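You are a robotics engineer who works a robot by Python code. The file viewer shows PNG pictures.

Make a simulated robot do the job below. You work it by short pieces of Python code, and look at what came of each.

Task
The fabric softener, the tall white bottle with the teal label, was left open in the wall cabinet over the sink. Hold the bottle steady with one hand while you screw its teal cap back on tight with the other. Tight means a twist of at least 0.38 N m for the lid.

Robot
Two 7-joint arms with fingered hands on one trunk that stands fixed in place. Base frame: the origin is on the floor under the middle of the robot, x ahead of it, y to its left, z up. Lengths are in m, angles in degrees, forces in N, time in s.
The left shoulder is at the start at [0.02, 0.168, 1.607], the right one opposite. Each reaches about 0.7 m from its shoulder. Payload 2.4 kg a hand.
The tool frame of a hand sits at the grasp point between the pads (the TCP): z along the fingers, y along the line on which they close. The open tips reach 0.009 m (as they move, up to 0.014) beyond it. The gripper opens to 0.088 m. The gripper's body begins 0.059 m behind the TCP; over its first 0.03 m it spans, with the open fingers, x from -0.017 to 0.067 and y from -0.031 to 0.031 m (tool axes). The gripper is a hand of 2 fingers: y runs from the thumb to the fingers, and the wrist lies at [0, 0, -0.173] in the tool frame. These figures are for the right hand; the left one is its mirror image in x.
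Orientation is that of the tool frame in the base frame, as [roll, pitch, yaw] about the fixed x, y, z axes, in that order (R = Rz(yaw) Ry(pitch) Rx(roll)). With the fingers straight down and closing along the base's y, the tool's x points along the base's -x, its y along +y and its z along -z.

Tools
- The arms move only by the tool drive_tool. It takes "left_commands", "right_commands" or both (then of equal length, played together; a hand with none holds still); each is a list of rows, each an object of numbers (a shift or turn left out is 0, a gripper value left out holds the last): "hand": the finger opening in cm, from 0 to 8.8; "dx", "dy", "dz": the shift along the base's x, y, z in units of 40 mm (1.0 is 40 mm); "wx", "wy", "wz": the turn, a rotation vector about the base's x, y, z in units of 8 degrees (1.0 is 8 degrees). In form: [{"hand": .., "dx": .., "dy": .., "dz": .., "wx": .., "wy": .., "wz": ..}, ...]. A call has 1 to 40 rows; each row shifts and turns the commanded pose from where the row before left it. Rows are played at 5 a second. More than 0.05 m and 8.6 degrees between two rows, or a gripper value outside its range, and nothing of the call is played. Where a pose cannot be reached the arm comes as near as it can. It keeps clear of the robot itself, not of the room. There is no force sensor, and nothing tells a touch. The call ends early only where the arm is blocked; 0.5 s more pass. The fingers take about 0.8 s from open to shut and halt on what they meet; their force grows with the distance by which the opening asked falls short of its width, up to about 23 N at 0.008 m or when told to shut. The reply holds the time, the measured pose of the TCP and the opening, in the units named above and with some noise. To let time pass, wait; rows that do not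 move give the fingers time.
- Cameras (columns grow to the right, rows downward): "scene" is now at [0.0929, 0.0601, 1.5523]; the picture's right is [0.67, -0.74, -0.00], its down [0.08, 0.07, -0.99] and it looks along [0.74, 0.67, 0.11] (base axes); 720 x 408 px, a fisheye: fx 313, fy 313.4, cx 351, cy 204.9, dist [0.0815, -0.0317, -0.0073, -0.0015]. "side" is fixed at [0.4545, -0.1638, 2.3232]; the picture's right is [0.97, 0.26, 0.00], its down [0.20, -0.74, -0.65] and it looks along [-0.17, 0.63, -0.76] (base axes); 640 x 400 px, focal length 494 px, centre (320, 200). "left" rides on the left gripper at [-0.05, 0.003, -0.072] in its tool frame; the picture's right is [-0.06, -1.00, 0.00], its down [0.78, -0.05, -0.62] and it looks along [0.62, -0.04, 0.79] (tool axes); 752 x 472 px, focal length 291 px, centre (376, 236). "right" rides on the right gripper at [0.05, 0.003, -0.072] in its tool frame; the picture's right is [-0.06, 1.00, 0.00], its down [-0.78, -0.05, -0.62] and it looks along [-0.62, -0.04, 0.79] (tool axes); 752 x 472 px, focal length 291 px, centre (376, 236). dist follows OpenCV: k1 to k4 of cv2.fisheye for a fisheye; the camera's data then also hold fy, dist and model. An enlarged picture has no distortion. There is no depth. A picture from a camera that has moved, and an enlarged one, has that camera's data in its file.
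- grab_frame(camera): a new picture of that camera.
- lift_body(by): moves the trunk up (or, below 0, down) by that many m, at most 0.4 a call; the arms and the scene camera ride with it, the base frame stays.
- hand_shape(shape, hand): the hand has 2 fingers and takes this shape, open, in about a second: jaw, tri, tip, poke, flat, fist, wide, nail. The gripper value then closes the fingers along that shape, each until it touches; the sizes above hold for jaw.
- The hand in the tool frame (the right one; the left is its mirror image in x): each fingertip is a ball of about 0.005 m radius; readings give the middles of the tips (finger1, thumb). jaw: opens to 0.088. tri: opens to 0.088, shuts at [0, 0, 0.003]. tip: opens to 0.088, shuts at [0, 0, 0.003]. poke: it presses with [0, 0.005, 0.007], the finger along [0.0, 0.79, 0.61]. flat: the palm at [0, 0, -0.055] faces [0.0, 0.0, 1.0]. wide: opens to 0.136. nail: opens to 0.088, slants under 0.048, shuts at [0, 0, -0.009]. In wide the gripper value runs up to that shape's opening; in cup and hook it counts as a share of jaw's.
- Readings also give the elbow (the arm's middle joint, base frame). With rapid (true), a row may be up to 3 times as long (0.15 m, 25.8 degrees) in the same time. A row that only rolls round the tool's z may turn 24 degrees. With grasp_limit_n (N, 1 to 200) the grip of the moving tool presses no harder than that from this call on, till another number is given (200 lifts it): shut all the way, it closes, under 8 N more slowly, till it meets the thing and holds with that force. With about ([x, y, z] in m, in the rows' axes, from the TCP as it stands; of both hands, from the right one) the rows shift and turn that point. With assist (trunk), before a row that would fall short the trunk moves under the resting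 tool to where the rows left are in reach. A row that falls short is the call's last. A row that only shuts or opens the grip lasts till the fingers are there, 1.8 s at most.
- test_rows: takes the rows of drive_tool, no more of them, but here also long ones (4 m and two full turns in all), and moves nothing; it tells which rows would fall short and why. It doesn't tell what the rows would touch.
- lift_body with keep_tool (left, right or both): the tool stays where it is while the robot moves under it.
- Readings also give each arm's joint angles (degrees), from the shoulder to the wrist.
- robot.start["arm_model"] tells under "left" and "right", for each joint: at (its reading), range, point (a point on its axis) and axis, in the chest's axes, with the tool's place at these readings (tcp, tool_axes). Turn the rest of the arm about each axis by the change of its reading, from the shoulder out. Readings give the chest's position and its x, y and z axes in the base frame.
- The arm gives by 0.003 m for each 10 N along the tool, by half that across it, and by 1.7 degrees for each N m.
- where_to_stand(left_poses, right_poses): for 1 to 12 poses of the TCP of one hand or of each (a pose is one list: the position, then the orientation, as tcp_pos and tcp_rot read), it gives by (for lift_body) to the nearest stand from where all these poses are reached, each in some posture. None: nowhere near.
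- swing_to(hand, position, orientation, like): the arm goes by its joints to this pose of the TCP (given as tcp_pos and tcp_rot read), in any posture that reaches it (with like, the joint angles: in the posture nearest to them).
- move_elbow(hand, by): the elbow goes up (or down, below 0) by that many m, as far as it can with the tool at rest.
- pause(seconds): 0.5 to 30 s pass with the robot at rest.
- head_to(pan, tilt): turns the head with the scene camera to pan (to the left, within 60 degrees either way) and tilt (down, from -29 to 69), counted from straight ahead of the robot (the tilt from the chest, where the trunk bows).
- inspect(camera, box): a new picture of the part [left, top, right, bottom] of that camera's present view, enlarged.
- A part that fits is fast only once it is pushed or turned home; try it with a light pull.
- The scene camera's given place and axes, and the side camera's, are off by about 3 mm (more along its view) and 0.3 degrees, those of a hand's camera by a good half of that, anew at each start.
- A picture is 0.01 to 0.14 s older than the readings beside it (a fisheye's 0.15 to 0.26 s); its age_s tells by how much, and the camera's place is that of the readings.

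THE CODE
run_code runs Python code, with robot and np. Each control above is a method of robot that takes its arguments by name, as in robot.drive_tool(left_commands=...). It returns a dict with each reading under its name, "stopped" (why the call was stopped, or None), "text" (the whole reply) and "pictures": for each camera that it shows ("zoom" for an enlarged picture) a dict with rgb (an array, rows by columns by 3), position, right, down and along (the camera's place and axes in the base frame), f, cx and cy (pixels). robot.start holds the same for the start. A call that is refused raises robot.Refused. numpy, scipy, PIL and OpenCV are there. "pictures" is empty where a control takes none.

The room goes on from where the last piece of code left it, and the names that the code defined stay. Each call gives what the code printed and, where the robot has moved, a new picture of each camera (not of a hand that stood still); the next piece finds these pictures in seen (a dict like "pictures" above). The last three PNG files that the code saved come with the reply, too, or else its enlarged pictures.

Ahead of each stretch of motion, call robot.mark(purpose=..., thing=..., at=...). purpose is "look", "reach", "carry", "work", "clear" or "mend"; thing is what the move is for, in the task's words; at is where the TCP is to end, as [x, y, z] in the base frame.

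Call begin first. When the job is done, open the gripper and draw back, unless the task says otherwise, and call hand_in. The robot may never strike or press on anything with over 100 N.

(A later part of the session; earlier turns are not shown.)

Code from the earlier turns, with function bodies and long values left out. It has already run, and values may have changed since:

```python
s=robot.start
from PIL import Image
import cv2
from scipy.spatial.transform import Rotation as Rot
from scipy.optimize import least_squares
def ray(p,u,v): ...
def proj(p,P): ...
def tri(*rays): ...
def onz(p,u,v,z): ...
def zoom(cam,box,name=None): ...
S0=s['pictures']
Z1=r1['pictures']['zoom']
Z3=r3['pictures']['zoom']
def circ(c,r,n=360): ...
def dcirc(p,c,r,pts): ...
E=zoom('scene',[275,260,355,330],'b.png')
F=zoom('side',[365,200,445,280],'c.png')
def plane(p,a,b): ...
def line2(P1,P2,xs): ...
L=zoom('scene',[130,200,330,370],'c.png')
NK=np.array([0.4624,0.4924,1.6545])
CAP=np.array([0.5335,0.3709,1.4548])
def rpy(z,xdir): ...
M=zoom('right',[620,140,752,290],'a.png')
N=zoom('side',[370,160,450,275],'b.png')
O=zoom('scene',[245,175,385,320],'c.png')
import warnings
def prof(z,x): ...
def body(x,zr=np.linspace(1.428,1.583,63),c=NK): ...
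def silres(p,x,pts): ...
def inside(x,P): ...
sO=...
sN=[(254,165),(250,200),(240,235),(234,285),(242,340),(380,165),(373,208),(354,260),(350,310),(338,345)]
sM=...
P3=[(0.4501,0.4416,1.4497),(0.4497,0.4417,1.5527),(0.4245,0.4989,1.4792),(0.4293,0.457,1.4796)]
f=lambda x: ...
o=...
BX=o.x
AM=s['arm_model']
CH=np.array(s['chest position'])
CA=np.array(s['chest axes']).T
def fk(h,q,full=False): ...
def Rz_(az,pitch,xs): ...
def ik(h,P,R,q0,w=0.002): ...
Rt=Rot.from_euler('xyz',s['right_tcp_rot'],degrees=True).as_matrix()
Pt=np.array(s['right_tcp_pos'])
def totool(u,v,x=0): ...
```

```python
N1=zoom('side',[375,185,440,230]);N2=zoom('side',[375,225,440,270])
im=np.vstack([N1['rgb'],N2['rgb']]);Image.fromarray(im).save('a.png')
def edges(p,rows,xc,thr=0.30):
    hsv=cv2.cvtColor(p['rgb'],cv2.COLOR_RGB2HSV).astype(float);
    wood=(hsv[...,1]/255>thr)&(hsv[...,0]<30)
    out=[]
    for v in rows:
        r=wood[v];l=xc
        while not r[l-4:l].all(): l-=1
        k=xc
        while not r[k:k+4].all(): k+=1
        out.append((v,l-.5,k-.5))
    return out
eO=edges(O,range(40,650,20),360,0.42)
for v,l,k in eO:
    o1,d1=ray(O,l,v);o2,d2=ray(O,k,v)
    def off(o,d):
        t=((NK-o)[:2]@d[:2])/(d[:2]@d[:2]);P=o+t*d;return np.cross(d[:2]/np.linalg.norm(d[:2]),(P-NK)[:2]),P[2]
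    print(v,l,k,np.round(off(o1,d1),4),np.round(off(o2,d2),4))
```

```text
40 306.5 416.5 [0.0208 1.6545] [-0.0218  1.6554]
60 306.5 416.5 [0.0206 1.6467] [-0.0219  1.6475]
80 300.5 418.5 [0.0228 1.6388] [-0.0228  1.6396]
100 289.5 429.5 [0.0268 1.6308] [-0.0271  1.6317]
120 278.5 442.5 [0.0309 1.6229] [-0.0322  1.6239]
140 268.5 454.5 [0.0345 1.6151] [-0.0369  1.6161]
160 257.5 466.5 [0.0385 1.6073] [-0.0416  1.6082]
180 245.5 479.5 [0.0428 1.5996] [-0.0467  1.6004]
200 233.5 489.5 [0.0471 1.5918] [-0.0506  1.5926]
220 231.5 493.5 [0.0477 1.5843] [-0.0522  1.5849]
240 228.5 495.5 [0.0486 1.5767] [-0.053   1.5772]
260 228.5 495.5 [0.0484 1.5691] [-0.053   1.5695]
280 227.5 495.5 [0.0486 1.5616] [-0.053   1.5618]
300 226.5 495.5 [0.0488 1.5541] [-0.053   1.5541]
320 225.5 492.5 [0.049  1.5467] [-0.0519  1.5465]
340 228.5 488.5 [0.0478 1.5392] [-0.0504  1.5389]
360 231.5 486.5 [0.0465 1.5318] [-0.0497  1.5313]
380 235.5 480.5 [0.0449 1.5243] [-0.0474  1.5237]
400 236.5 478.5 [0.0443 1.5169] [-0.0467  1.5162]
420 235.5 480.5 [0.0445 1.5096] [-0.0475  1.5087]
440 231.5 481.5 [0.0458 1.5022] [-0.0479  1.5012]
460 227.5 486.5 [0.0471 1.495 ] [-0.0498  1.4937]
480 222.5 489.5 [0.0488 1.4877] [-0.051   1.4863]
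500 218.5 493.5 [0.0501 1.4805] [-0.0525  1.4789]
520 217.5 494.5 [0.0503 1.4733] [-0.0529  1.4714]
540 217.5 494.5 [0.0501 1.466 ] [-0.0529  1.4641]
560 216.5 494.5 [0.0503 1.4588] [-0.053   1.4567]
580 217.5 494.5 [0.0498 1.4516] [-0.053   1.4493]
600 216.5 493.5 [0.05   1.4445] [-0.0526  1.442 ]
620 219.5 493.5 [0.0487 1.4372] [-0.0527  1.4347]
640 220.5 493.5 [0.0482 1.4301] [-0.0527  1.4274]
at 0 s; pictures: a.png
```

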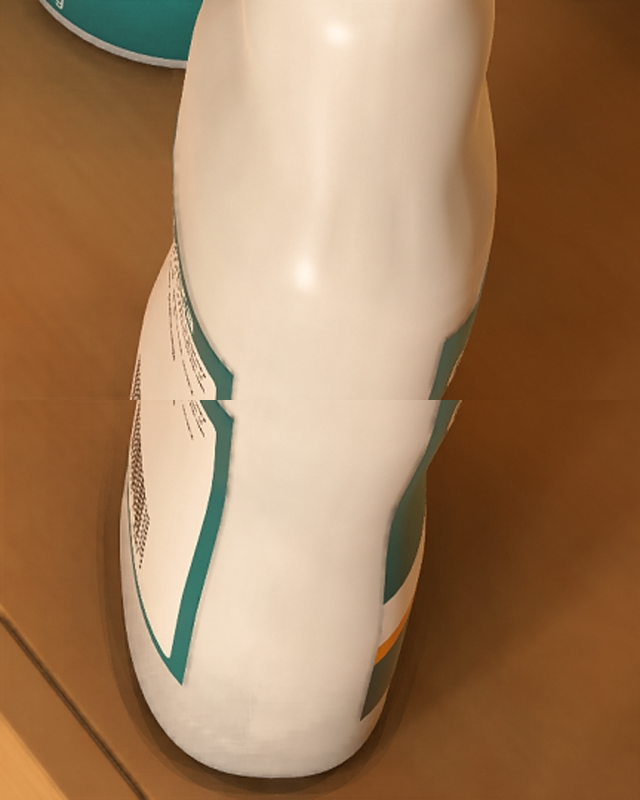

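```python
def prof(z,x):
    phi,a,b,n,da,db=x[:6]
    t=np.clip((z-1.517)/0.042,-1,1);g=0.5*(1+np.cos(np.pi*t))
    return a*(1-da*g),b*(1-db*g)
_body=body
def silres(p,x,pts):
    Bd=body(x,c=NK+[x[6]-1,x[7]-1,0]);q=proj(p,Bd.reshape(-1,3)).reshape(Bd.shape[0],-1,2).astype(np.float32);out=[]
    for a in pts:
        d=max(cv2.pointPolygonTest(r,(float(a[0]),float(a[1])),True) for r in q)
        out.append(d/p['f']*np.linalg.norm(NK-[0,0,.13]-p['position']))
    return np.array(out)
sO=[(l,v) for v,l,k in eO if 240<=v<=620]+[(k,v) for v,l,k in eO if 240<=v<=620]
sN1=[(175,150),(174,200),(160,268),(145,305),(132,370),(496,170),(493,230),(482,290),(465,370)]
sN2=[(120,130),(126,220),(148,300),(190,352),(428,80),(422,150),(405,240),(388,310)]
def f(x):
    c=np.array([x[6]-1,x[7]-1,0])
    return np.r_[silres(O,x,sO)*.5,silres(N1,x,sN1),silres(N2,x,sN2),silres(M,x,sM)*.7,[inside(x,np.array(P)-c)*.7 for P in P3[:3]]]
for ph in (95,110):
    o=least_squares(f,[np.radians(ph),.058,.034,2.6,.115,.115,1,1],x_scale=[.05,.002,.002,.2,.02,.02,.001,.001],diff_step=[1e-3,2e-3,2e-3,1e-2,2e-2,2e-2,1e-4,1e-4])
    BX=o.x;print(np.degrees(BX[0]),BX[1:],np.round(o.fun*1000,1))
def overlay(p,pts,name,col=(255,0,0),base=None):
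    im=(p['rgb'] if base is None else base).copy()
    for a in proj(p,pts):
        if np.all(np.abs(a)<5000): cv2.circle(im,(int(round(a[0])),int(round(a[1]))),1,col,-1)
    if name: Image.fromarray(im).save(name)
    return im
Bd=body(BX,np.array([1.43,1.45,1.475,1.517,1.553,1.583]),NK+[BX[6]-1,BX[7]-1,0]).reshape(-1,3)
overlay(N,Bd[::2],'a.png');overlay(O,Bd[::2],'b.png');overlay(M,Bd[::2],'c.png');
```

```text
101.03016525522926 [0.0567889  0.03471115 2.52135039 0.07461458 0.30175033 0.99988291
 1.00027089] [-0.  -0.2 -0.5 -0.6 -0.5 -0.4 -0.5 -0.2 -0.1  0.   0.1  0.3  0.4  0.3
  0.3  0.3  0.2  0.4  0.4  0.8 -0.4 -0.5 -0.5 -0.6 -0.6 -0.6 -0.6 -0.4
 -0.2 -0.2  0.1  0.2  0.4  0.2  0.1 -0.  -0.1 -0.2  0.1  0.3  1.   0.8
  0.2  0.2  0.2  1.   0.6 -0.5 -3.6  1.4  2.   1.  -0.9 -0.4  0.1 -1.2
 -2.1 -1.1 -1.9 -2.4 -1.3 -1.4 -0.9 -1.8  0.6  0.7  0.3  0.7  5.6 -0.6
 -0.2  1.6]
101.12112108397221 [0.05676477 0.03468047 2.5340506  0.05992052 0.35758109 0.99986483
 1.00026542] [-0.  -0.2 -0.5 -0.6 -0.5 -0.4 -0.5 -0.2 -0.1 -0.   0.   0.2  0.4  0.3
  0.3  0.3  0.3  0.5  0.4  0.8 -0.4 -0.5 -0.5 -0.6 -0.6 -0.6 -0.6 -0.3
 -0.1 -0.1  0.2  0.2  0.4  0.2  0.1  0.  -0.1 -0.2  0.1  0.3  1.   0.7
  0.2  0.3  0.2  1.   0.6 -0.5 -3.6  1.4  2.   1.  -0.9 -0.5  0.1 -1.2
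 -2.  -1.1 -1.9 -2.4 -1.3 -1.4 -0.8 -1.8  0.7  0.3  0.3  0.8  5.6 -0.6
 -0.2  1.7]
at 0 s; pictures: a.png, b.png, c.png
```

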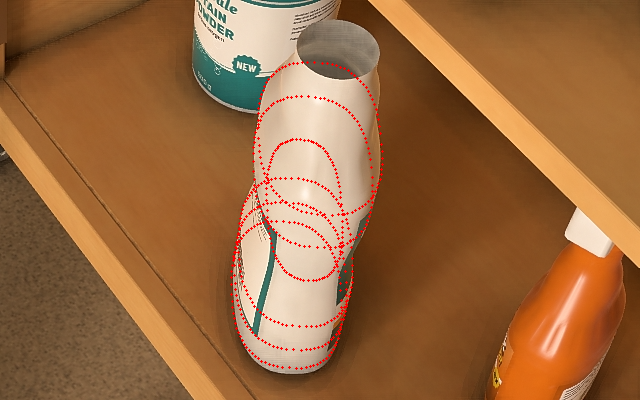

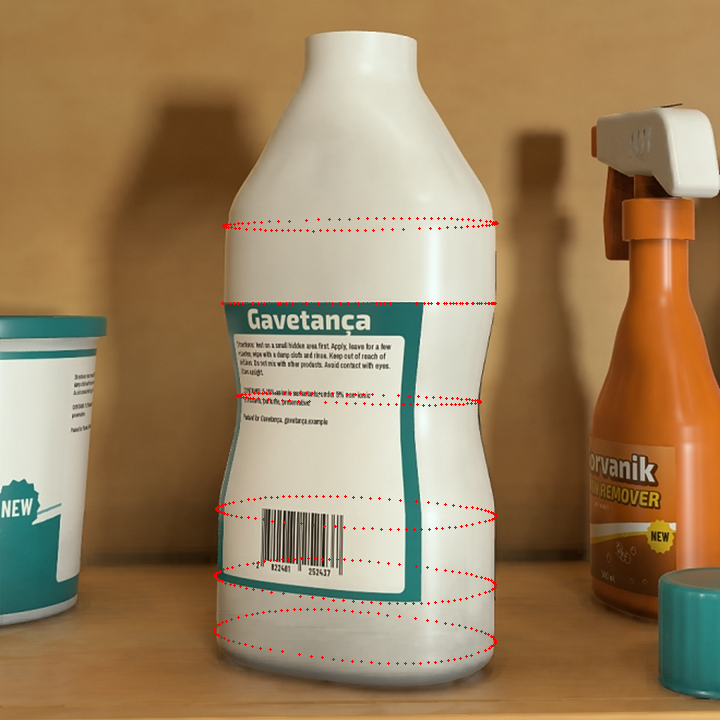

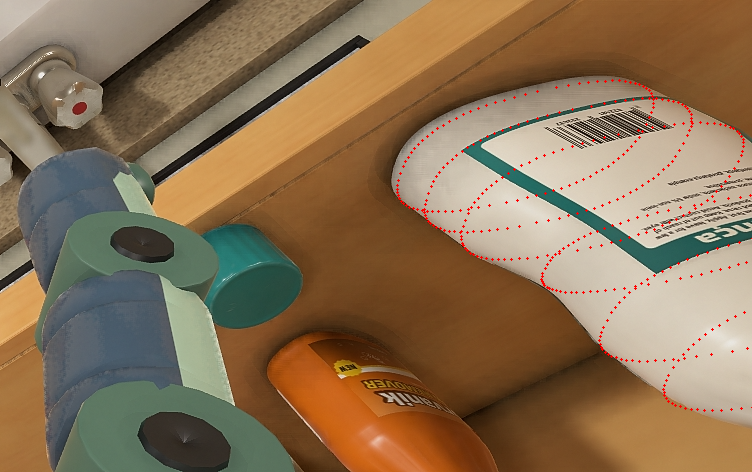

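```python
rng=np.random.default_rng(0)
def sols(h,P,R,n=14):
    lo,hi=np.array(AM[h]['range']).T;out=[]
    for _ in range(n):
        q,e,ea=ik(h,P,R,rng.uniform(lo,hi),w=0.0002)
        if e<.002 and ea<1:
            out.append((round(min((q-lo).min(),(hi-q).min())),np.round(q).astype(int).tolist(),np.round(fk(h,q,True)[2][3],2).tolist()))
    return sorted(out,reverse=True)
def pose(P,R): return [*map(float,P),*Rot.from_matrix(R).as_euler('xyz',degrees=True).tolist()]
for az,pt,z in [(101,2,1.52),(101,15,1.52),(95,10,1.52),(90,10,1.52),(85,10,1.52),(11,5,1.52)]:
    R=Rz_(az,pt,-1);P=np.array([NK[0],NK[1],z])-0.005*R[:,2]
    print(az,pt,robot.where_to_stand(left_poses=[pose(P,R)])['text'].split('\n')[0],sols('left',P,R)[:4])
```

```text
101 2 by: None [(7, [96, 5, 140, 42, -54, 70, 27], [0.29, 0.21, 1.62]), (0, [86, -2, 107, 42, 164, -62, -165], [0.29, 0.19, 1.58]), (0, [78, 37, -82, 42, -3, -105, -172], [0.25, 0.31, 1.56]), (0, [78, 37, -82, 42, -3, -105, -172], [0.25, 0.31, 1.56])]
101 15 by: None [(31, [63, 12, 18, 45, 97, 84, -21], [0.27, 0.23, 1.51]), (20, [63, 23, -9, 45, 124, 95, -17], [0.26, 0.27, 1.52]), (13, [66, 8, 30, 45, -96, -79, 159], [0.27, 0.22, 1.52]), (10, [71, 1, 52, 45, -119, -70, 162], [0.28, 0.2, 1.54])]
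95 10 by: 0.0 [(35, [55, 13, 13, 56, 101, 80, -25], [0.25, 0.24, 1.48]), (25, [61, 2, 38, 56, 77, 67, -25], [0.27, 0.19, 1.49]), (17, [101, 40, -129, 56, -140, 98, 24], [0.24, 0.33, 1.63]), (15, [55, 21, -2, 56, -64, -88, 157], [0.24, 0.26, 1.48])]
90 10 by: 0.0 [(26, [56, 3, 33, 64, 87, 65, -32], [0.26, 0.2, 1.47]), (18, [54, 36, -27, 64, 143, 97, -17], [0.22, 0.32, 1.49]), (17, [63, -6, 52, 64, -113, -53, 151], [0.27, 0.16, 1.5]), (16, [101, -7, 125, 64, -38, 42, 25], [0.29, 0.16, 1.64])]
85 10 by: 0.0 [(37, [47, 18, 8, 71, 116, 78, -33], [0.23, 0.25, 1.45]), (31, [50, 8, 23, 71, 102, 68, -37], [0.24, 0.22, 1.45]), (28, [51, 5, 28, 71, -83, -64, 142], [0.24, 0.2, 1.46]), (28, [51, 5, 28, 71, -83, -64, 142], [0.24, 0.2, 1.46])]
11 5 by: 0.0 [(52, [22, 30, 37, 92, 49, -50, 60], [0.13, 0.32, 1.41]), (52, [5, 54, 20, 92, 51, -27, 90], [0.06, 0.39, 1.46]), (46, [29, 23, 44, 92, 45, -57, 52], [0.15, 0.29, 1.41]), (38, [-25, 109, -10, 92, -52, -31, -105], [0.08, 0.43, 1.67])]
at 0 s; pictures: scene, side
```

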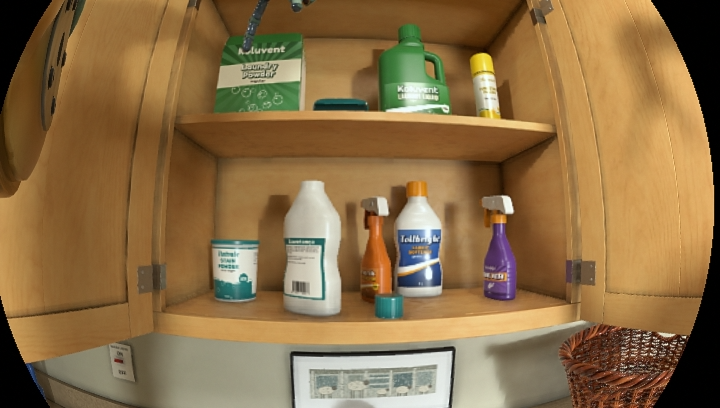

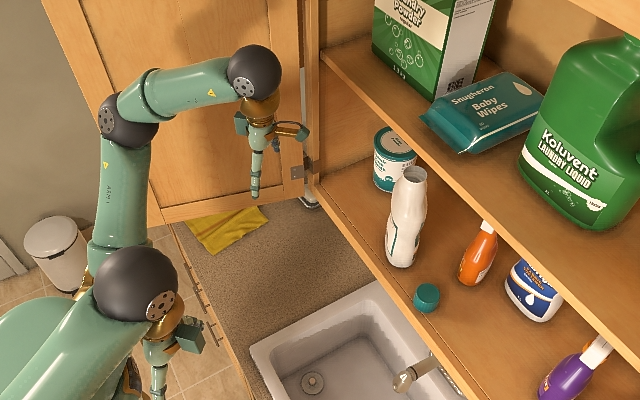

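```python
from scipy.spatial.transform import Slerp
from scipy.interpolate import CubicSpline, PchipInterpolator
def eul(r): return Rot.from_euler('xyz',r,degrees=True).as_matrix()
cmd={h:[np.array(s[h+'_tcp_pos'],float),eul(s[h+'_tcp_rot']),8.8] for h in ('left','right')}
last=s
def ease(n):
    t=np.arange(1,n+1)/n;return 0.35*t+0.65*(0.5-0.5*np.cos(np.pi*t))
def bez(ps,t):
    ps=[np.array(p,float) for p in ps]
    while len(ps)>1: ps=[a*(1-t)+b*t for a,b in zip(ps,ps[1:])]
    return ps[0]
def seg(st,ctrl,R1,n,g1=None,rt=(0,1),gt=(0,1),es=True):
    P0,R0,g0=st;R1=R0 if R1 is None else R1;g1=g0 if g1 is None else g1
    rv=Rot.from_matrix(R1@R0.T).as_rotvec();out=[]
    for t in (ease(n) if es else np.arange(1,n+1)/n):
        a=np.clip((t-rt[0])/(rt[1]-rt[0]),0,1);b=np.clip((t-gt[0])/(gt[1]-gt[0]),0,1)
        out.append([bez([P0]+list(ctrl),t),Rot.from_rotvec(rv*a).as_matrix()@R0,g0+(g1-g0)*b])
    return out
def torows(st,path):
    rows=[];P,R,g=st
    for P1,R1,g1 in path:
        d=(P1-P)/.04;w=np.degrees(Rot.from_matrix(R1@R.T).as_rotvec())/8
        r=dict(dx=d[0],dy=d[1],dz=d[2],wx=w[0],wy=w[1],wz=w[2])
        if abs(g1-g)>1e-6: r['hand']=g1
        rows.append({k:round(float(v),5) for k,v in r.items()});P,R,g=P1,R1,g1
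    return rows
def stats(rows):
    return len(rows),round(max(np.linalg.norm([r['dx'],r['dy'],r['dz']]) for r in rows)*.04,4),round(max(np.linalg.norm([r['wx'],r['wy'],r['wz']]) for r in rows)*8,2)
def show(r,hs=('left','right')):
    print('t',r['t'],'stopped',r['stopped'])
    for h in hs:
        P=np.array(r[h+'_tcp_pos']);R=eul(r[h+'_tcp_rot'])
        print(h,P,'err mm',np.round((P-cmd[h][0])*1000,1),'deg',np.round(np.degrees(Rot.from_matrix(R@cmd[h][1].T).as_rotvec()),2),'w',r[h+'_grip_width'],r[h+'_fingertips'],'q',r[h+'_joint angles'],'el',r[h+'_elbow'])
def go(left=None,right=None,**kw):
    global last
    a={}
    if left: a['left_commands']=torows(cmd['left'],left)
    if right: a['right_commands']=torows(cmd['right'],right)
    r=robot.drive_tool(**a,**kw)
    if left: cmd['left']=list(left[-1])
    if right: cmd['right']=list(right[-1])
    last=r;show(r,[h for h,p in (('left',left),('right',right)) if p]);return r
def test(left=None,right=None):
    a={}
    if left: a['left_commands']=torows(cmd['left'],left);print(stats(a['left_commands']))
    if right: a['right_commands']=torows(cmd['right'],right);print(stats(a['right_commands']))
    r=robot.test_rows(**a);print(r['text']);return r
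Rc=Rz_(40,5,-1)
Gc=np.array([CAP[0],CAP[1],1.4415])
pre=Gc-0.065*Rc[:,2]+[0,0,0.004]
p1=seg(cmd['left'],[[0.33,0.30,1.66],pre-0.07*Rc[:,2]+[0,0,0.03],pre],Rc,20,7.6,rt=(0,.92))
r=test(p1)
print({k:v for k,v in r.items() if k not in('pictures','text')})
q=np.array(s['left_joint angles'])
for P,R,g in p1:
    q,e,ea=ik('left',P,R,q);print(np.round(P,3),np.round(q),np.round(fk('left',q,True)[2][3],2),round(e,4))
```

```text
(20, np.float64(0.0322), np.float64(6.86))
every row is in reach
left fingertips at the last pose, as now bent (base frame): [[0.453, 0.367, 1.452], [0.517, 0.291, 1.452]]
{'stopped': None, 'every row is in reach': '', 'left fingertips at the last pose, as now bent (base frame)': [[0.453, 0.367, 1.452], [0.517, 0.291, 1.452]]}
[0.247 0.318 1.776] [  7. 143.  15.  80. -37. 112. -83.] [0.02 0.32 1.83] 0.0
[0.255 0.316 1.764] [  8. 142.  14.  84. -39. 107. -81.] [0.02 0.33 1.83] 0.0
[0.265 0.314 1.75 ] [  9. 141.  14.  89. -41. 101. -77.] [0.01 0.33 1.82] 0.0
[0.277 0.312 1.733] [ 10. 140.  13.  95. -44.  94. -73.] [0.01 0.34 1.82] 0.0
[0.291 0.309 1.712] [ 11. 139.  11. 102. -48.  86. -68.] [0.01 0.34 1.82] 0.0
[0.306 0.307 1.689] [ 11. 139.   9. 108. -53.  77. -61.] [0.01 0.34 1.81] 0.0
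[0.323 0.304 1.664] [ 10. 139.   7. 115. -60.  67. -53.] [0.01 0.34 1.81] 0.0
[0.34  0.302 1.638] [  8. 140.   5. 121. -70.  57. -41.] [0.02 0.34 1.82] 0.0
[0.358 0.301 1.611] [  3. 142.   3. 126. -85.  50. -25.] [0.04 0.34 1.82] 0.0
[0.376 0.3   1.585] [  -5.  140.    5.  129. -105.   50.   -5.] [0.06 0.34 1.81] 0.0
[0.393 0.3   1.559] [ -15.  138.    8.  131. -123.   56.   12.] [0.1  0.35 1.8 ] 0.0
[0.41  0.302 1.536] [ -25.  137.   12.  130. -137.   63.   25.] [0.13 0.35 1.78] 0.0
[0.425 0.304 1.516] [ -36.  138.   14.  128. -147.   70.   35.] [0.16 0.34 1.76] 0.0
[0.438 0.307 1.498] [ -45.  140.   16.  124. -153.   76.   43.] [0.19 0.34 1.74] 0.0
[0.45  0.31  1.483] [ -52.  143.   18.  120. -158.   81.   49.] [0.21 0.33 1.72] 0.0
[0.46  0.315 1.472] [ -58.  145.   19.  115. -160.   86.   54.] [0.23 0.32 1.7 ] 0.0
[0.469 0.319 1.464] [ -63.  146.   20.  110. -162.   89.   57.] [0.24 0.31 1.69] 0.0
[0.475 0.323 1.458] [ -65.  147.   20.  107. -162.   88.   58.] [0.24 0.31 1.68] 0.0
[0.48  0.326 1.454] [ -66.  147.   20.  106. -163.   87.   58.] [0.24 0.31 1.68] 0.0005
[0.484 0.329 1.451] [ -66.  147.   19.  105. -163.   85.   58.] [0.24 0.31 1.68] 0.002
at 0 s; pictures: scene, side
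```

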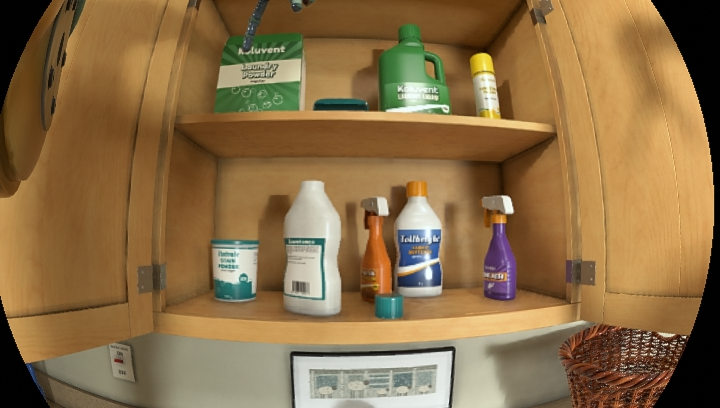

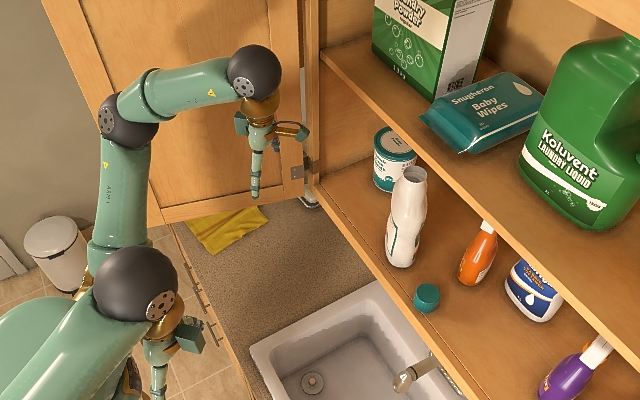

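```python
Q1=zoom('left',[100,50,350,290],'a.png')
Q2=zoom('side',[80,70,320,250],'b.png')
```

```text
at 0 s; pictures: a.png, b.png
```

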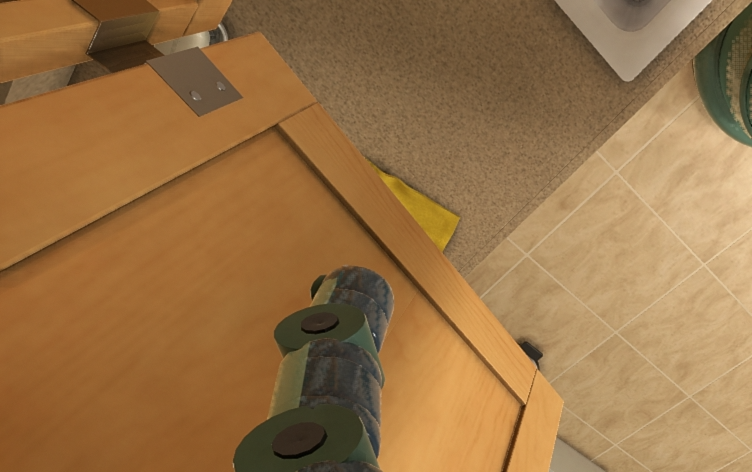

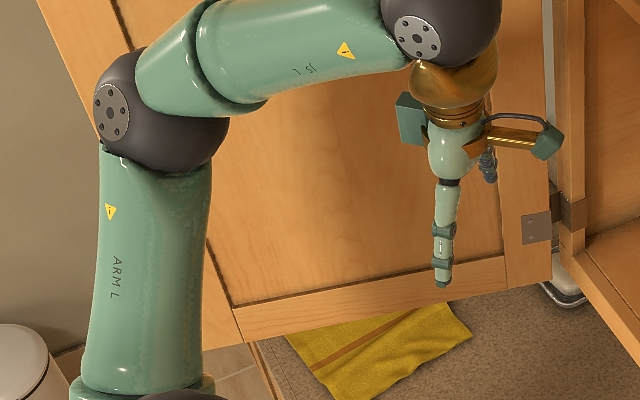

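```python
d1=tri(ray(Q1,279,125),ray(Q2,504,255),ray(L,44,400));d2=tri(ray(Q1,526,404),ray(Q2,233,309));d3=tri(ray(Q1,538,369),ray(Q2,244,343));d4=tri(ray(Q1,317,103),ray(Q2,507,289),ray(L,35,526))
for d in (d1,d2,d3,d4): print(d)
a=(d1[0]+d4[0])[:2]/2;b=(d2[0]+d3[0])[:2]/2;t=(a-b)/np.linalg.norm(a-b);DN=np.array([t[1],-t[0]]);DP=a
def ddoor(P): return (np.array(P)[:2]-DP)@DN
print('shoulder',ddoor([.02,.168]),DN)
print('elbow px',proj(Q2,s['left_elbow']),'r',68/Q2['f']*((np.array(s['left_elbow'])-Q2['position'])@Q2['along']))
for x in sols('left',pre,Rc,30): print(x)
```

```text
(array([0.16472732, 0.57823926, 1.44963956]), [0.0021, 0.001, 0.0018])
(array([-0.08652999,  0.4381743 ,  1.44402037]), [0.0009, 0.0009])
(array([-0.08880516,  0.43737772,  1.38669456]), [0.0011, 0.0011])
(array([0.16531559, 0.57824369, 1.39470086]), [0.0027, 0.0019, 0.002])
shoulder 0.2881054256482632 [ 0.48586143 -0.87403585]
elbow px [[154.20996103 108.91029968]] r 0.04651191876709831
(33, [17, 14, -2, 104, -43, -56, 139], [0.12, 0.23, 1.36])
(28, [17, 12, 0, 104, 136, 54, -44], [0.12, 0.22, 1.36])
(23, [18, 0, 10, 104, 135, 46, -55], [0.13, 0.18, 1.36])
(22, [19, 26, -13, 104, -39, -65, 150], [0.12, 0.28, 1.38])
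(19, [19, -4, 14, 104, -45, -42, 119], [0.13, 0.15, 1.36])
(18, [24, 38, -26, 104, 146, 73, -19], [0.13, 0.33, 1.42])
(17, [84, 55, -112, 104, -6, -89, -155], [0.19, 0.38, 1.58])
(14, [78, 56, -104, 104, -8, -89, -158], [0.19, 0.38, 1.56])
(6, [26, 42, -32, 104, -32, -75, 166], [0.13, 0.34, 1.43])
(5, [27, 43, -33, 104, -31, -76, 167], [0.14, 0.34, 1.43])
(2, [26, -21, 32, 104, -38, -29, 93], [0.16, 0.08, 1.39])
(0, [107, 43, -147, 104, 9, -89, -133], [0.23, 0.34, 1.65])
(0, [107, 43, -147, 104, 9, -89, -133], [0.23, 0.34, 1.65])
(0, [107, -22, 147, 104, 44, -53, -67], [0.27, 0.08, 1.66])
(0, [107, -22, 147, 104, 44, -53, -67], [0.27, 0.08, 1.66])
(0, [58, 57, -79, 104, 164, 87, 10], [0.17, 0.38, 1.52])
(0, [54, 56, -73, 104, -18, -86, -172], [0.16, 0.38, 1.51])
(0, [27, -23, 34, 104, -36, -27, 90], [0.16, 0.08, 1.39])
(0, [27, -23, 34, 104, -36, -27, 90], [0.16, 0.08, 1.39])
(0, [27, -23, 34, 104, -36, -27, 90], [0.16, 0.08, 1.39])
(0, [27, -23, 34, 104, -36, -27, 90], [0.16, 0.08, 1.39])
at 0 s; pictures: none, as the robot has not moved
```

```python
q0=np.array(s['left_joint angles'])
def wdist(P): return 0.600-(P[0]+P[1])/np.sqrt(2)
def simswing(h,q0,q1,n=13):
    Pa=fk(h,q0)[0];Pb=fk(h,q1)[0];u=(Pb-Pa)/np.linalg.norm(Pb-Pa)
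    for t in np.linspace(0,1,n):
        q=q0+(np.array(q1)-q0)*t;P,R,pts,_=fk(h,q,True)
        print(round(t,2),'tcp',np.round(P,3),'z',np.round(R[:,2],2),'wr',np.round(pts[5],2),'el',np.round(pts[3],3),'door',round(ddoor(pts[3])-.0465,3),round(ddoor(P),2),'front',round(wdist(P),3),'off',round(np.linalg.norm(np.cross(P-Pa,u)),3))
for like in ([17,12,0,104,136,54,-44],[24,38,-26,104,146,73,-19],[18,0,10,104,135,46,-55]):
    q1,e,ea=ik('left',pre,Rc,np.array(like,float));print(np.round(q1,1));simswing('left',q0,q1)
```

```text
[ 16.9  11.8   0.3 104.  136.4  54.3 -43.8]
0.0 tcp [0.239 0.318 1.785] z [ 0.  0. -1.] wr [0.24 0.32 1.96] el [0.022 0.321 1.832] door 0.109 0.26 front 0.206 off 0.0
0.08 tcp [0.247 0.303 1.76 ] z [ 0.02 -0.41 -0.91] wr [0.24 0.37 1.92] el [0.023 0.361 1.799] door 0.074 0.28 front 0.211 off 0.018
0.17 tcp [0.25  0.288 1.756] z [-0.   -0.76 -0.66] wr [0.25 0.42 1.87] el [0.026 0.394 1.758] door 0.046 0.3 front 0.22 off 0.032
0.25 tcp [0.249 0.284 1.767] z [-0.05 -0.96 -0.27] wr [0.26 0.45 1.81] el [0.031 0.419 1.712] door 0.027 0.3 front 0.223 off 0.034
0.33 tcp [0.248 0.299 1.783] z [-0.12 -0.98  0.17] wr [0.27 0.47 1.75] el [0.038 0.434 1.663] door 0.018 0.28 front 0.213 off 0.019
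0.42 tcp [0.25  0.335 1.794] z [-0.18 -0.8   0.57] wr [0.28 0.47 1.7 ] el [0.047 0.439 1.612] door 0.018 0.25 front 0.186 off 0.022
0.5 tcp [0.26  0.384 1.788] z [-0.2  -0.47  0.86] wr [0.29 0.46 1.64] el [0.057 0.434 1.561] door 0.027 0.22 front 0.145 off 0.068
0.58 tcp [0.279 0.435 1.757] z [-0.16 -0.05  0.99] wr [0.31 0.44 1.59] el [0.069 0.419 1.512] door 0.046 0.18 front 0.095 off 0.117
0.67 tcp [0.311 0.475 1.703] z [-0.06  0.37  0.93] wr [0.32 0.41 1.54] el [0.081 0.394 1.468] door 0.074 0.16 front 0.045 off 0.154
0.75 tcp [0.352 0.488 1.631] z [0.11 0.68 0.72] wr [0.33 0.37 1.51] el [0.093 0.361 1.43 ] door 0.109 0.17 front 0.006 off 0.165
0.83 tcp [0.398 0.468 1.556] z [0.33 0.84 0.43] wr [0.34 0.32 1.48] el [0.105 0.32  1.398] door 0.15 0.21 front -0.013 off 0.143
0.92 tcp [0.445 0.413 1.491] z [0.56 0.82 0.13] wr [0.35 0.27 1.47] el [0.115 0.274 1.376] door 0.195 0.28 front -0.007 off 0.086
1.0 tcp [0.484 0.329 1.451] z [ 0.76  0.64 -0.09] wr [0.35 0.22 1.47] el [0.123 0.224 1.362] door 0.243 0.37 front 0.025 off 0.0
[ 23.5  38.  -26.2 104.  146.   72.8 -18.8]
0.0 tcp [0.239 0.318 1.785] z [ 0.  0. -1.] wr [0.24 0.32 1.96] el [0.022 0.321 1.832] door 0.109 0.26 front 0.206 off 0.0
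0.08 tcp [0.24  0.303 1.762] z [-0.01 -0.38 -0.92] wr [0.24 0.37 1.92] el [0.021 0.355 1.805] door 0.079 0.28 front 0.216 off 0.02
0.17 tcp [0.24  0.288 1.756] z [-0.05 -0.72 -0.7 ] wr [0.25 0.41 1.88] el [0.021 0.384 1.773] door 0.053 0.29 front 0.227 off 0.034
0.25 tcp [0.238 0.283 1.764] z [-0.1  -0.93 -0.35] wr [0.26 0.44 1.82] el [0.024 0.407 1.737] door 0.034 0.29 front 0.232 off 0.038
0.33 tcp [0.238 0.293 1.78 ] z [-0.16 -0.99  0.06] wr [0.27 0.46 1.77] el [0.029 0.424 1.699] door 0.022 0.29 front 0.224 off 0.025
0.42 tcp [0.243 0.32  1.793] z [-0.2  -0.86  0.46] wr [0.28 0.47 1.71] el [0.036 0.435 1.658] door 0.016 0.26 front 0.201 off 0.008
0.5 tcp [0.256 0.362 1.793] z [-0.21 -0.59  0.78] wr [0.29 0.46 1.66] el [0.046 0.439 1.617] door 0.017 0.23 front 0.163 off 0.048
0.58 tcp [0.279 0.409 1.774] z [-0.16 -0.21  0.96] wr [0.31 0.45 1.61] el [0.057 0.436 1.576] door 0.026 0.2 front 0.114 off 0.094
0.67 tcp [0.313 0.449 1.731] z [-0.04  0.19  0.98] wr [0.32 0.42 1.56] el [0.071 0.426 1.536] door 0.041 0.19 front 0.061 off 0.131
0.75 tcp [0.356 0.469 1.667] z [0.13 0.54 0.83] wr [0.33 0.38 1.52] el [0.085 0.409 1.5  ] door 0.062 0.19 front 0.017 off 0.148
0.83 tcp [0.403 0.458 1.591] z [0.35 0.75 0.56] wr [0.34 0.33 1.49] el [0.101 0.387 1.467] door 0.089 0.22 front -0.009 off 0.135
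0.92 tcp [0.449 0.411 1.515] z [0.57 0.79 0.23] wr [0.35 0.28 1.47] el [0.116 0.359 1.438] door 0.122 0.28 front -0.008 off 0.085
1.0 tcp [0.484 0.329 1.451] z [ 0.76  0.64 -0.09] wr [0.35 0.22 1.47] el [0.131 0.326 1.415] door 0.158 0.37 front 0.025 off 0.0
[ 17.9   0.4  10.  104.  135.   45.8 -55.2]
0.0 tcp [0.239 0.318 1.785] z [ 0.  0. -1.] wr [0.24 0.32 1.96] el [0.022 0.321 1.832] door 0.109 0.26 front 0.206 off 0.0
0.08 tcp [0.249 0.302 1.761] z [ 0.04 -0.42 -0.9 ] wr [0.24 0.38 1.92] el [0.023 0.364 1.796] door 0.071 0.28 front 0.21 off 0.017
0.17 tcp [0.252 0.287 1.759] z [ 0.03 -0.78 -0.63] wr [0.25 0.42 1.87] el [0.026 0.399 1.751] door 0.043 0.3 front 0.219 off 0.031
0.25 tcp [0.251 0.286 1.773] z [-0.03 -0.97 -0.22] wr [0.26 0.45 1.81] el [0.032 0.423 1.701] door 0.024 0.3 front 0.22 off 0.032
0.33 tcp [0.248 0.306 1.791] z [-0.1  -0.97  0.23] wr [0.27 0.47 1.75] el [0.04  0.437 1.647] door 0.016 0.28 front 0.208 off 0.016
0.42 tcp [0.248 0.347 1.8  ] z [-0.17 -0.75  0.64] wr [0.28 0.48 1.69] el [0.05  0.438 1.592] door 0.02 0.24 front 0.179 off 0.034
0.5 tcp [0.256 0.402 1.789] z [-0.21 -0.38  0.9 ] wr [0.29 0.47 1.63] el [0.062 0.428 1.538] door 0.035 0.2 front 0.135 off 0.085
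0.58 tcp [0.275 0.456 1.751] z [-0.17  0.06  0.98] wr [0.31 0.45 1.58] el [0.075 0.406 1.488] door 0.06 0.16 front 0.083 off 0.137
0.67 tcp [0.307 0.494 1.689] z [-0.07  0.47  0.88] wr [0.32 0.41 1.54] el [0.089 0.374 1.443] door 0.095 0.14 front 0.034 off 0.173
0.75 tcp [0.349 0.502 1.614] z [0.11 0.76 0.64] wr [0.33 0.37 1.5 ] el [0.102 0.333 1.407] door 0.137 0.16 front -0.002 off 0.179
0.83 tcp [0.397 0.475 1.539] z [0.33 0.88 0.34] wr [0.34 0.32 1.48] el [0.113 0.285 1.38 ] door 0.185 0.2 front -0.017 off 0.15
0.92 tcp [0.445 0.414 1.48 ] z [0.56 0.83 0.08] wr [0.35 0.27 1.47] el [0.123 0.232 1.364] door 0.236 0.28 front -0.007 off 0.087
1.0 tcp [0.484 0.329 1.451] z [ 0.76  0.64 -0.09] wr [0.35 0.22 1.47] el [0.129 0.175 1.358] door 0.288 0.37 front 0.025 off 0.0
at 0 s; pictures: none, as the robot has not moved
```

```python
Rb=Rz_(97,5,-1)
Gb=np.array([NK[0],NK[1],1.52])-0.006*Rb[:,2]
above=np.array([NK[0],NK[1],1.686])
way=[[pre,Rc,7.6],[Gc,Rc,7.6],[Gc+[-.03,-.0,.2],Rc,7.6],[above,Rc,7.6],[above-0.08*Rc[:,2],Rc,7.6],[Gb-0.09*Rb[:,2],Rb,8.8],[Gb,Rb,8.8]]
r=test(p1[::2][:-1]+way)
def chain(h,q,ws):
    q=np.array(q,float)
    for P,R,_ in ws:
        P0,R0=fk(h,q)
        for a in seg([P0,R0,0],[P],R,5,es=False): q,e,ea=ik(h,a[0],a[1],q)
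        print(np.round(P,3),np.round(q),np.round(fk(h,q,True)[2][3],2),round(e,4))
    return q
for like in ([17,12,0,104,136,54,-44],[17,14,-2,104,-43,-56,139]):
    chain('left',like,way);print()
```

```text
(16, np.float64(0.2022), np.float64(57.0))
left hand would fall short: row 11, 15, 16 (row 11: joint 1, 2, 5 at its end (1 is at the shoulder); short by 0.055 m and 0.0 degrees; another posture of the arm reaches the last pose; with assist the robot looks for a place from which the rows are in reach)
left fingertips at the last pose, as now bent (base frame): [[0.412, 0.481, 1.521], [0.511, 0.494, 1.521]]
[0.484 0.329 1.451] [ 17.  12.   0. 104. 136.  54. -44.] [0.12 0.22 1.36] 0.0
[0.534 0.371 1.442] [ 27.  15.   2.  85. 137.  45. -39.] [0.16 0.24 1.39] 0.0
[0.503 0.371 1.642] [ 47.  22.   1. 103. 158.  75. -67.] [0.22 0.27 1.45] 0.0
[0.462 0.492 1.686] [  64.    9.   38.   96.  164.   65. -113.] [0.27 0.23 1.51] 0.0
[0.401 0.441 1.693] [  60.    3.   36.  118.  162.   80. -116.] [0.26 0.2  1.49] 0.0
[0.474 0.397 1.528] [ 56.  -1.  18.  57.  81.  84. -22.] [0.26 0.17 1.48] 0.0
[0.463 0.486 1.521] [ 57.   9.  22.  52.  86.  75. -20.] [0.26 0.22 1.48] 0.0

[0.484 0.329 1.451] [ 17.  14.  -2. 104. -43. -56. 139.] [0.12 0.23 1.36] 0.0
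[0.534 0.371 1.442] [ 27.  17.  -1.  85. -43. -47. 144.] [0.16 0.25 1.39] 0.0
[0.503 0.371 1.642] [ 47.  24.  -1. 103. -21. -75. 116.] [0.22 0.28 1.46] 0.0
[0.462 0.492 1.686] [ 50.  39.  12.  96.  -1. -70. 104.] [0.2  0.34 1.49] 0.0
[0.401 0.441 1.693] [ 43.  38.  15. 118.  -1. -87. 105.] [0.18 0.34 1.47] 0.0
[0.474 0.397 1.528] [  56.   15.  -14.   57.  -67. -102.  160.] [0.25 0.23 1.48] 0.0
[0.463 0.486 1.521] [ 56.  24. -10.  52. -63. -91. 163.] [0.24 0.27 1.49] 0.0
at 0 s; pictures: scene, side
```

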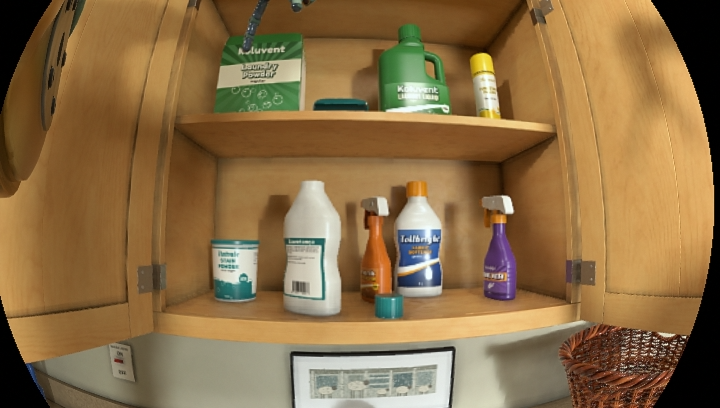

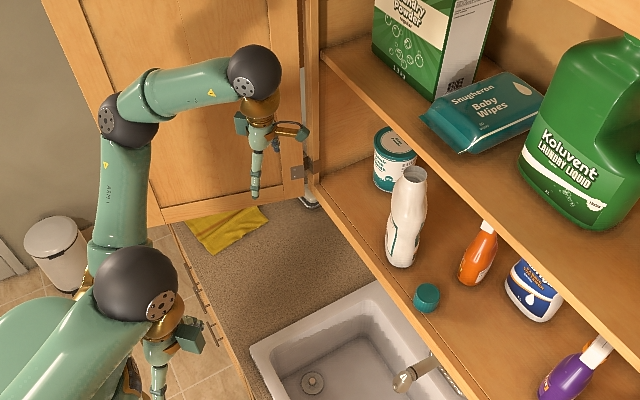

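```python
from scipy.optimize import minimize
HEAD=np.array([0.0,0.0,1.60]);RH=np.array([[0.25,0.008,z] for z in (1.78,1.85,1.95)])
def handpts(P,R): return np.array([P+R@np.array(a) for a in ([0,.055,0],[0,-.055,0],[-.06,0,-.07],[.045,0,-.1],[0,0,-.173])])
def swingcost(q1,verbose=False):
    Lp=0;Lr=0;pen=0;Pp,Rp=fk('left',q0)
    for t in np.linspace(0,1,13)[1:]:
        q=q0+(q1-q0)*t;P,R,pts,_=fk('left',q,True)
        Lp+=np.linalg.norm(P-Pp);Lr+=Rot.from_matrix(R@Rp.T).magnitude();Pp,Rp=P,R
        hp=handpts(P,R)
        pen+=max(0,0.05-min(wdist(a) for a in hp))+max(0,0.016-(ddoor(pts[3])-.0465))*5+max(0,0.19-min(np.linalg.norm(a-HEAD) for a in hp))+max(0,0.14-min(np.linalg.norm(a-b) for a in hp for b in RH))
    rem=np.linalg.norm(P-pre);ra=Rot.from_matrix(R@Rc.T).magnitude()
    if verbose: print('len',Lp,rem,'rot',np.degrees(Lr),np.degrees(ra),'pen',pen)
    return Lp+rem+0.12*(Lr+ra)+5*pen
lo,hi=np.array(AM['left']['range']).T
res=[]
for like in ([10,30,0,115,136,54,-44],[10,30,0,115,-43,-56,139],[10,50,10,115,30,-30,60],[10,50,10,115,100,30,0]):
    b=list(zip(lo+8,hi-8));b[1]=(0,60);b[2]=(-50,50);b[0]=(-10,60);b[3]=(40,130)
    o=minimize(lambda x:swingcost(x*50),np.array(like)/50,method='Powell',bounds=[(a/50,c/50) for a,c in b],options=dict(maxfev=1200,xtol=1e-2,ftol=1e-3))
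    q1=o.x*50;res.append(q1);print(np.round(q1),o.fun);swingcost(q1,True);simswing('left',q0,q1,7);chain('left',q1,way[:2])
```

```text
[ 18.  56. -29.  94.  56.  96. -17.] 1.0607975142494057
len 0.21773156335894472 0.2182361130757444 rot 193.51518838702975 104.81908345152853 pen 0
0.0 tcp [0.239 0.318 1.785] z [ 0.  0. -1.] wr [0.24 0.32 1.96] el [0.022 0.321 1.832] door 0.109 0.26 front 0.206 off 0.0
0.17 tcp [0.24  0.324 1.736] z [-0.05 -0.48 -0.87] wr [0.25 0.41 1.89] el [0.022 0.375 1.784] door 0.061 0.26 front 0.202 off 0.022
0.33 tcp [0.243 0.318 1.703] z [-0.12 -0.85 -0.52] wr [0.26 0.46 1.79] el [0.027 0.414 1.723] door 0.03 0.27 front 0.203 off 0.033
0.5 tcp [0.25  0.315 1.684] z [-0.18 -0.98 -0.02] wr [0.28 0.48 1.69] el [0.037 0.436 1.655] door 0.016 0.27 front 0.201 off 0.035
0.67 tcp [0.265 0.319 1.669] z [-0.22 -0.85  0.49] wr [0.3  0.47 1.58] el [0.053 0.437 1.585] door 0.022 0.28 front 0.187 off 0.028
0.83 tcp [0.291 0.326 1.644] z [-0.18 -0.48  0.86] wr [0.32 0.41 1.5 ] el [0.073 0.42  1.518] door 0.047 0.28 front 0.163 off 0.016
1.0 tcp [0.328 0.323 1.604] z [-0.05 -0.    1.  ] wr [0.34 0.32 1.43] el [0.095 0.384 1.46 ] door 0.089 0.3 front 0.14 off 0.0
[0.484 0.329 1.451] [ 21.  34. -21. 104. 144.  70. -23.] [0.13 0.31 1.4 ] 0.0
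[0.534 0.371 1.442] [ 30.  33. -21.  85. 145.  58. -19.] [0.16 0.31 1.42] 0.0
[ 53.   0.   8. 124. -37. -46.  30.] 1.4789545196583949
len 0.2673341391519076 0.38063418660172194 rot 284.1659496134191 69.97417392497239 pen 0.017855370721007423
0.0 tcp [0.239 0.318 1.785] z [ 0.  0. -1.] wr [0.24 0.32 1.96] el [0.022 0.321 1.832] door 0.109 0.26 front 0.206 off 0.0
0.17 tcp [0.302 0.338 1.745] z [ 0.44 -0.42 -0.79] wr [0.22 0.41 1.88] el [0.011 0.399 1.751] door 0.035 0.28 front 0.148 off 0.058
0.33 tcp [0.356 0.327 1.752] z [ 0.69 -0.68 -0.25] wr [0.24 0.44 1.79] el [0.032 0.437 1.649] door 0.012 0.31 front 0.117 off 0.062
0.5 tcp [0.383 0.316 1.791] z [ 0.67 -0.63  0.4 ] wr [0.27 0.42 1.72] el [0.082 0.428 1.553] door 0.045 0.34 front 0.106 off 0.029
0.67 tcp [0.386 0.321 1.829] z [ 0.51 -0.25  0.83] wr [0.3  0.36 1.69] el [0.149 0.373 1.483] door 0.125 0.33 front 0.101 off 0.021
0.83 tcp [0.383 0.327 1.837] z [0.42 0.25 0.87] wr [0.31 0.28 1.69] el [0.214 0.283 1.454] door 0.235 0.33 front 0.098 off 0.031
1.0 tcp [0.388 0.302 1.819] z [0.56 0.56 0.61] wr [0.29 0.21 1.71] el [0.253 0.173 1.467] door 0.351 0.35 front 0.112 off 0.0
[0.484 0.329 1.451] [ 27. -22.  32. 104. -37. -28.  93.] [0.16 0.08 1.39] 0.0
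[0.534 0.371 1.442] [ 37. -13.  38.  85. -40. -22.  97.] [0.2  0.12 1.41] 0.0
[ 33.  16.   5. 123. -23. -28.  40.] 1.2838689955288514
len 0.24833280207008537 0.300828387066776 rot 262.7106046838909 82.99148421138337 pen 0.0021342089045260776
0.0 tcp [0.239 0.318 1.785] z [ 0.  0. -1.] wr [0.24 0.32 1.96] el [0.022 0.321 1.832] door 0.109 0.26 front 0.206 off 0.0
0.17 tcp [0.298 0.331 1.733] z [ 0.34 -0.41 -0.85] wr [0.24 0.4  1.88] el [0.018 0.392 1.762] door 0.045 0.28 front 0.155 off 0.047
0.33 tcp [0.351 0.314 1.714] z [ 0.57 -0.71 -0.42] wr [0.25 0.44 1.79] el [0.03  0.432 1.672] door 0.016 0.32 front 0.129 off 0.051
0.5 tcp [0.388 0.295 1.726] z [ 0.65 -0.75  0.12] wr [0.28 0.43 1.7 ] el [0.059 0.436 1.578] door 0.026 0.36 front 0.117 off 0.028
0.67 tcp [0.409 0.288 1.746] z [ 0.64 -0.51  0.58] wr [0.3  0.38 1.65] el [0.1   0.402 1.494] door 0.076 0.37 front 0.107 off 0.011
0.83 tcp [0.42  0.287 1.753] z [ 0.62 -0.12  0.77] wr [0.31 0.31 1.62] el [0.145 0.337 1.434] door 0.155 0.38 front 0.1 off 0.015
1.0 tcp [0.428 0.272 1.741] z [0.7  0.22 0.68] wr [0.31 0.23 1.62] el [0.184 0.248 1.405] door 0.252 0.4 front 0.105 off 0.0
[0.484 0.329 1.451] [ 27. -23.  34. 104. -36. -27.  90.] [0.16 0.08 1.39] 0.0
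[0.534 0.371 1.442] [ 38. -14.  40.  85. -38. -21.  94.] [0.2  0.12 1.41] 0.0
[ 17.  49. -16.  92.  45.  92. -17.] 1.0592499399383881
len 0.19632894844953858 0.23477707939909087 rot 186.81383258190013 113.10279316459805 pen 0
0.0 tcp [0.239 0.318 1.785] z [ 0.  0. -1.] wr [0.24 0.32 1.96] el [0.022 0.321 1.832] door 0.109 0.26 front 0.206 off 0.0
0.17 tcp [0.244 0.325 1.737] z [-0.02 -0.47 -0.88] wr [0.25 0.41 1.89] el [0.023 0.378 1.78 ] door 0.06 0.26 front 0.198 off 0.018
0.33 tcp [0.249 0.32  1.705] z [-0.07 -0.84 -0.54] wr [0.26 0.47 1.8 ] el [0.029 0.418 1.716] door 0.028 0.27 front 0.197 off 0.026
0.5 tcp [0.257 0.316 1.686] z [-0.14 -0.99 -0.06] wr [0.28 0.49 1.7 ] el [0.041 0.437 1.643] door 0.016 0.27 front 0.195 off 0.028
0.67 tcp [0.269 0.318 1.671] z [-0.2  -0.88  0.43] wr [0.3  0.47 1.6 ] el [0.057 0.435 1.568] door 0.026 0.28 front 0.185 off 0.023
0.83 tcp [0.29  0.325 1.651] z [-0.22 -0.54  0.81] wr [0.33 0.42 1.51] el [0.077 0.411 1.499] door 0.057 0.28 front 0.166 off 0.013
1.0 tcp [0.319 0.326 1.619] z [-0.16 -0.07  0.98] wr [0.35 0.34 1.45] el [0.098 0.368 1.44 ] door 0.105 0.3 front 0.144 off 0.0
[0.484 0.329 1.451] [ 18.  26. -12. 104. 140.  64. -31.] [0.12 0.28 1.38] 0.0
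[0.534 0.371 1.442] [ 28.  26. -12.  85. 141.  53. -27.] [0.16 0.28 1.4 ] 0.0
at 0 s; pictures: none, as the robot has not moved
```

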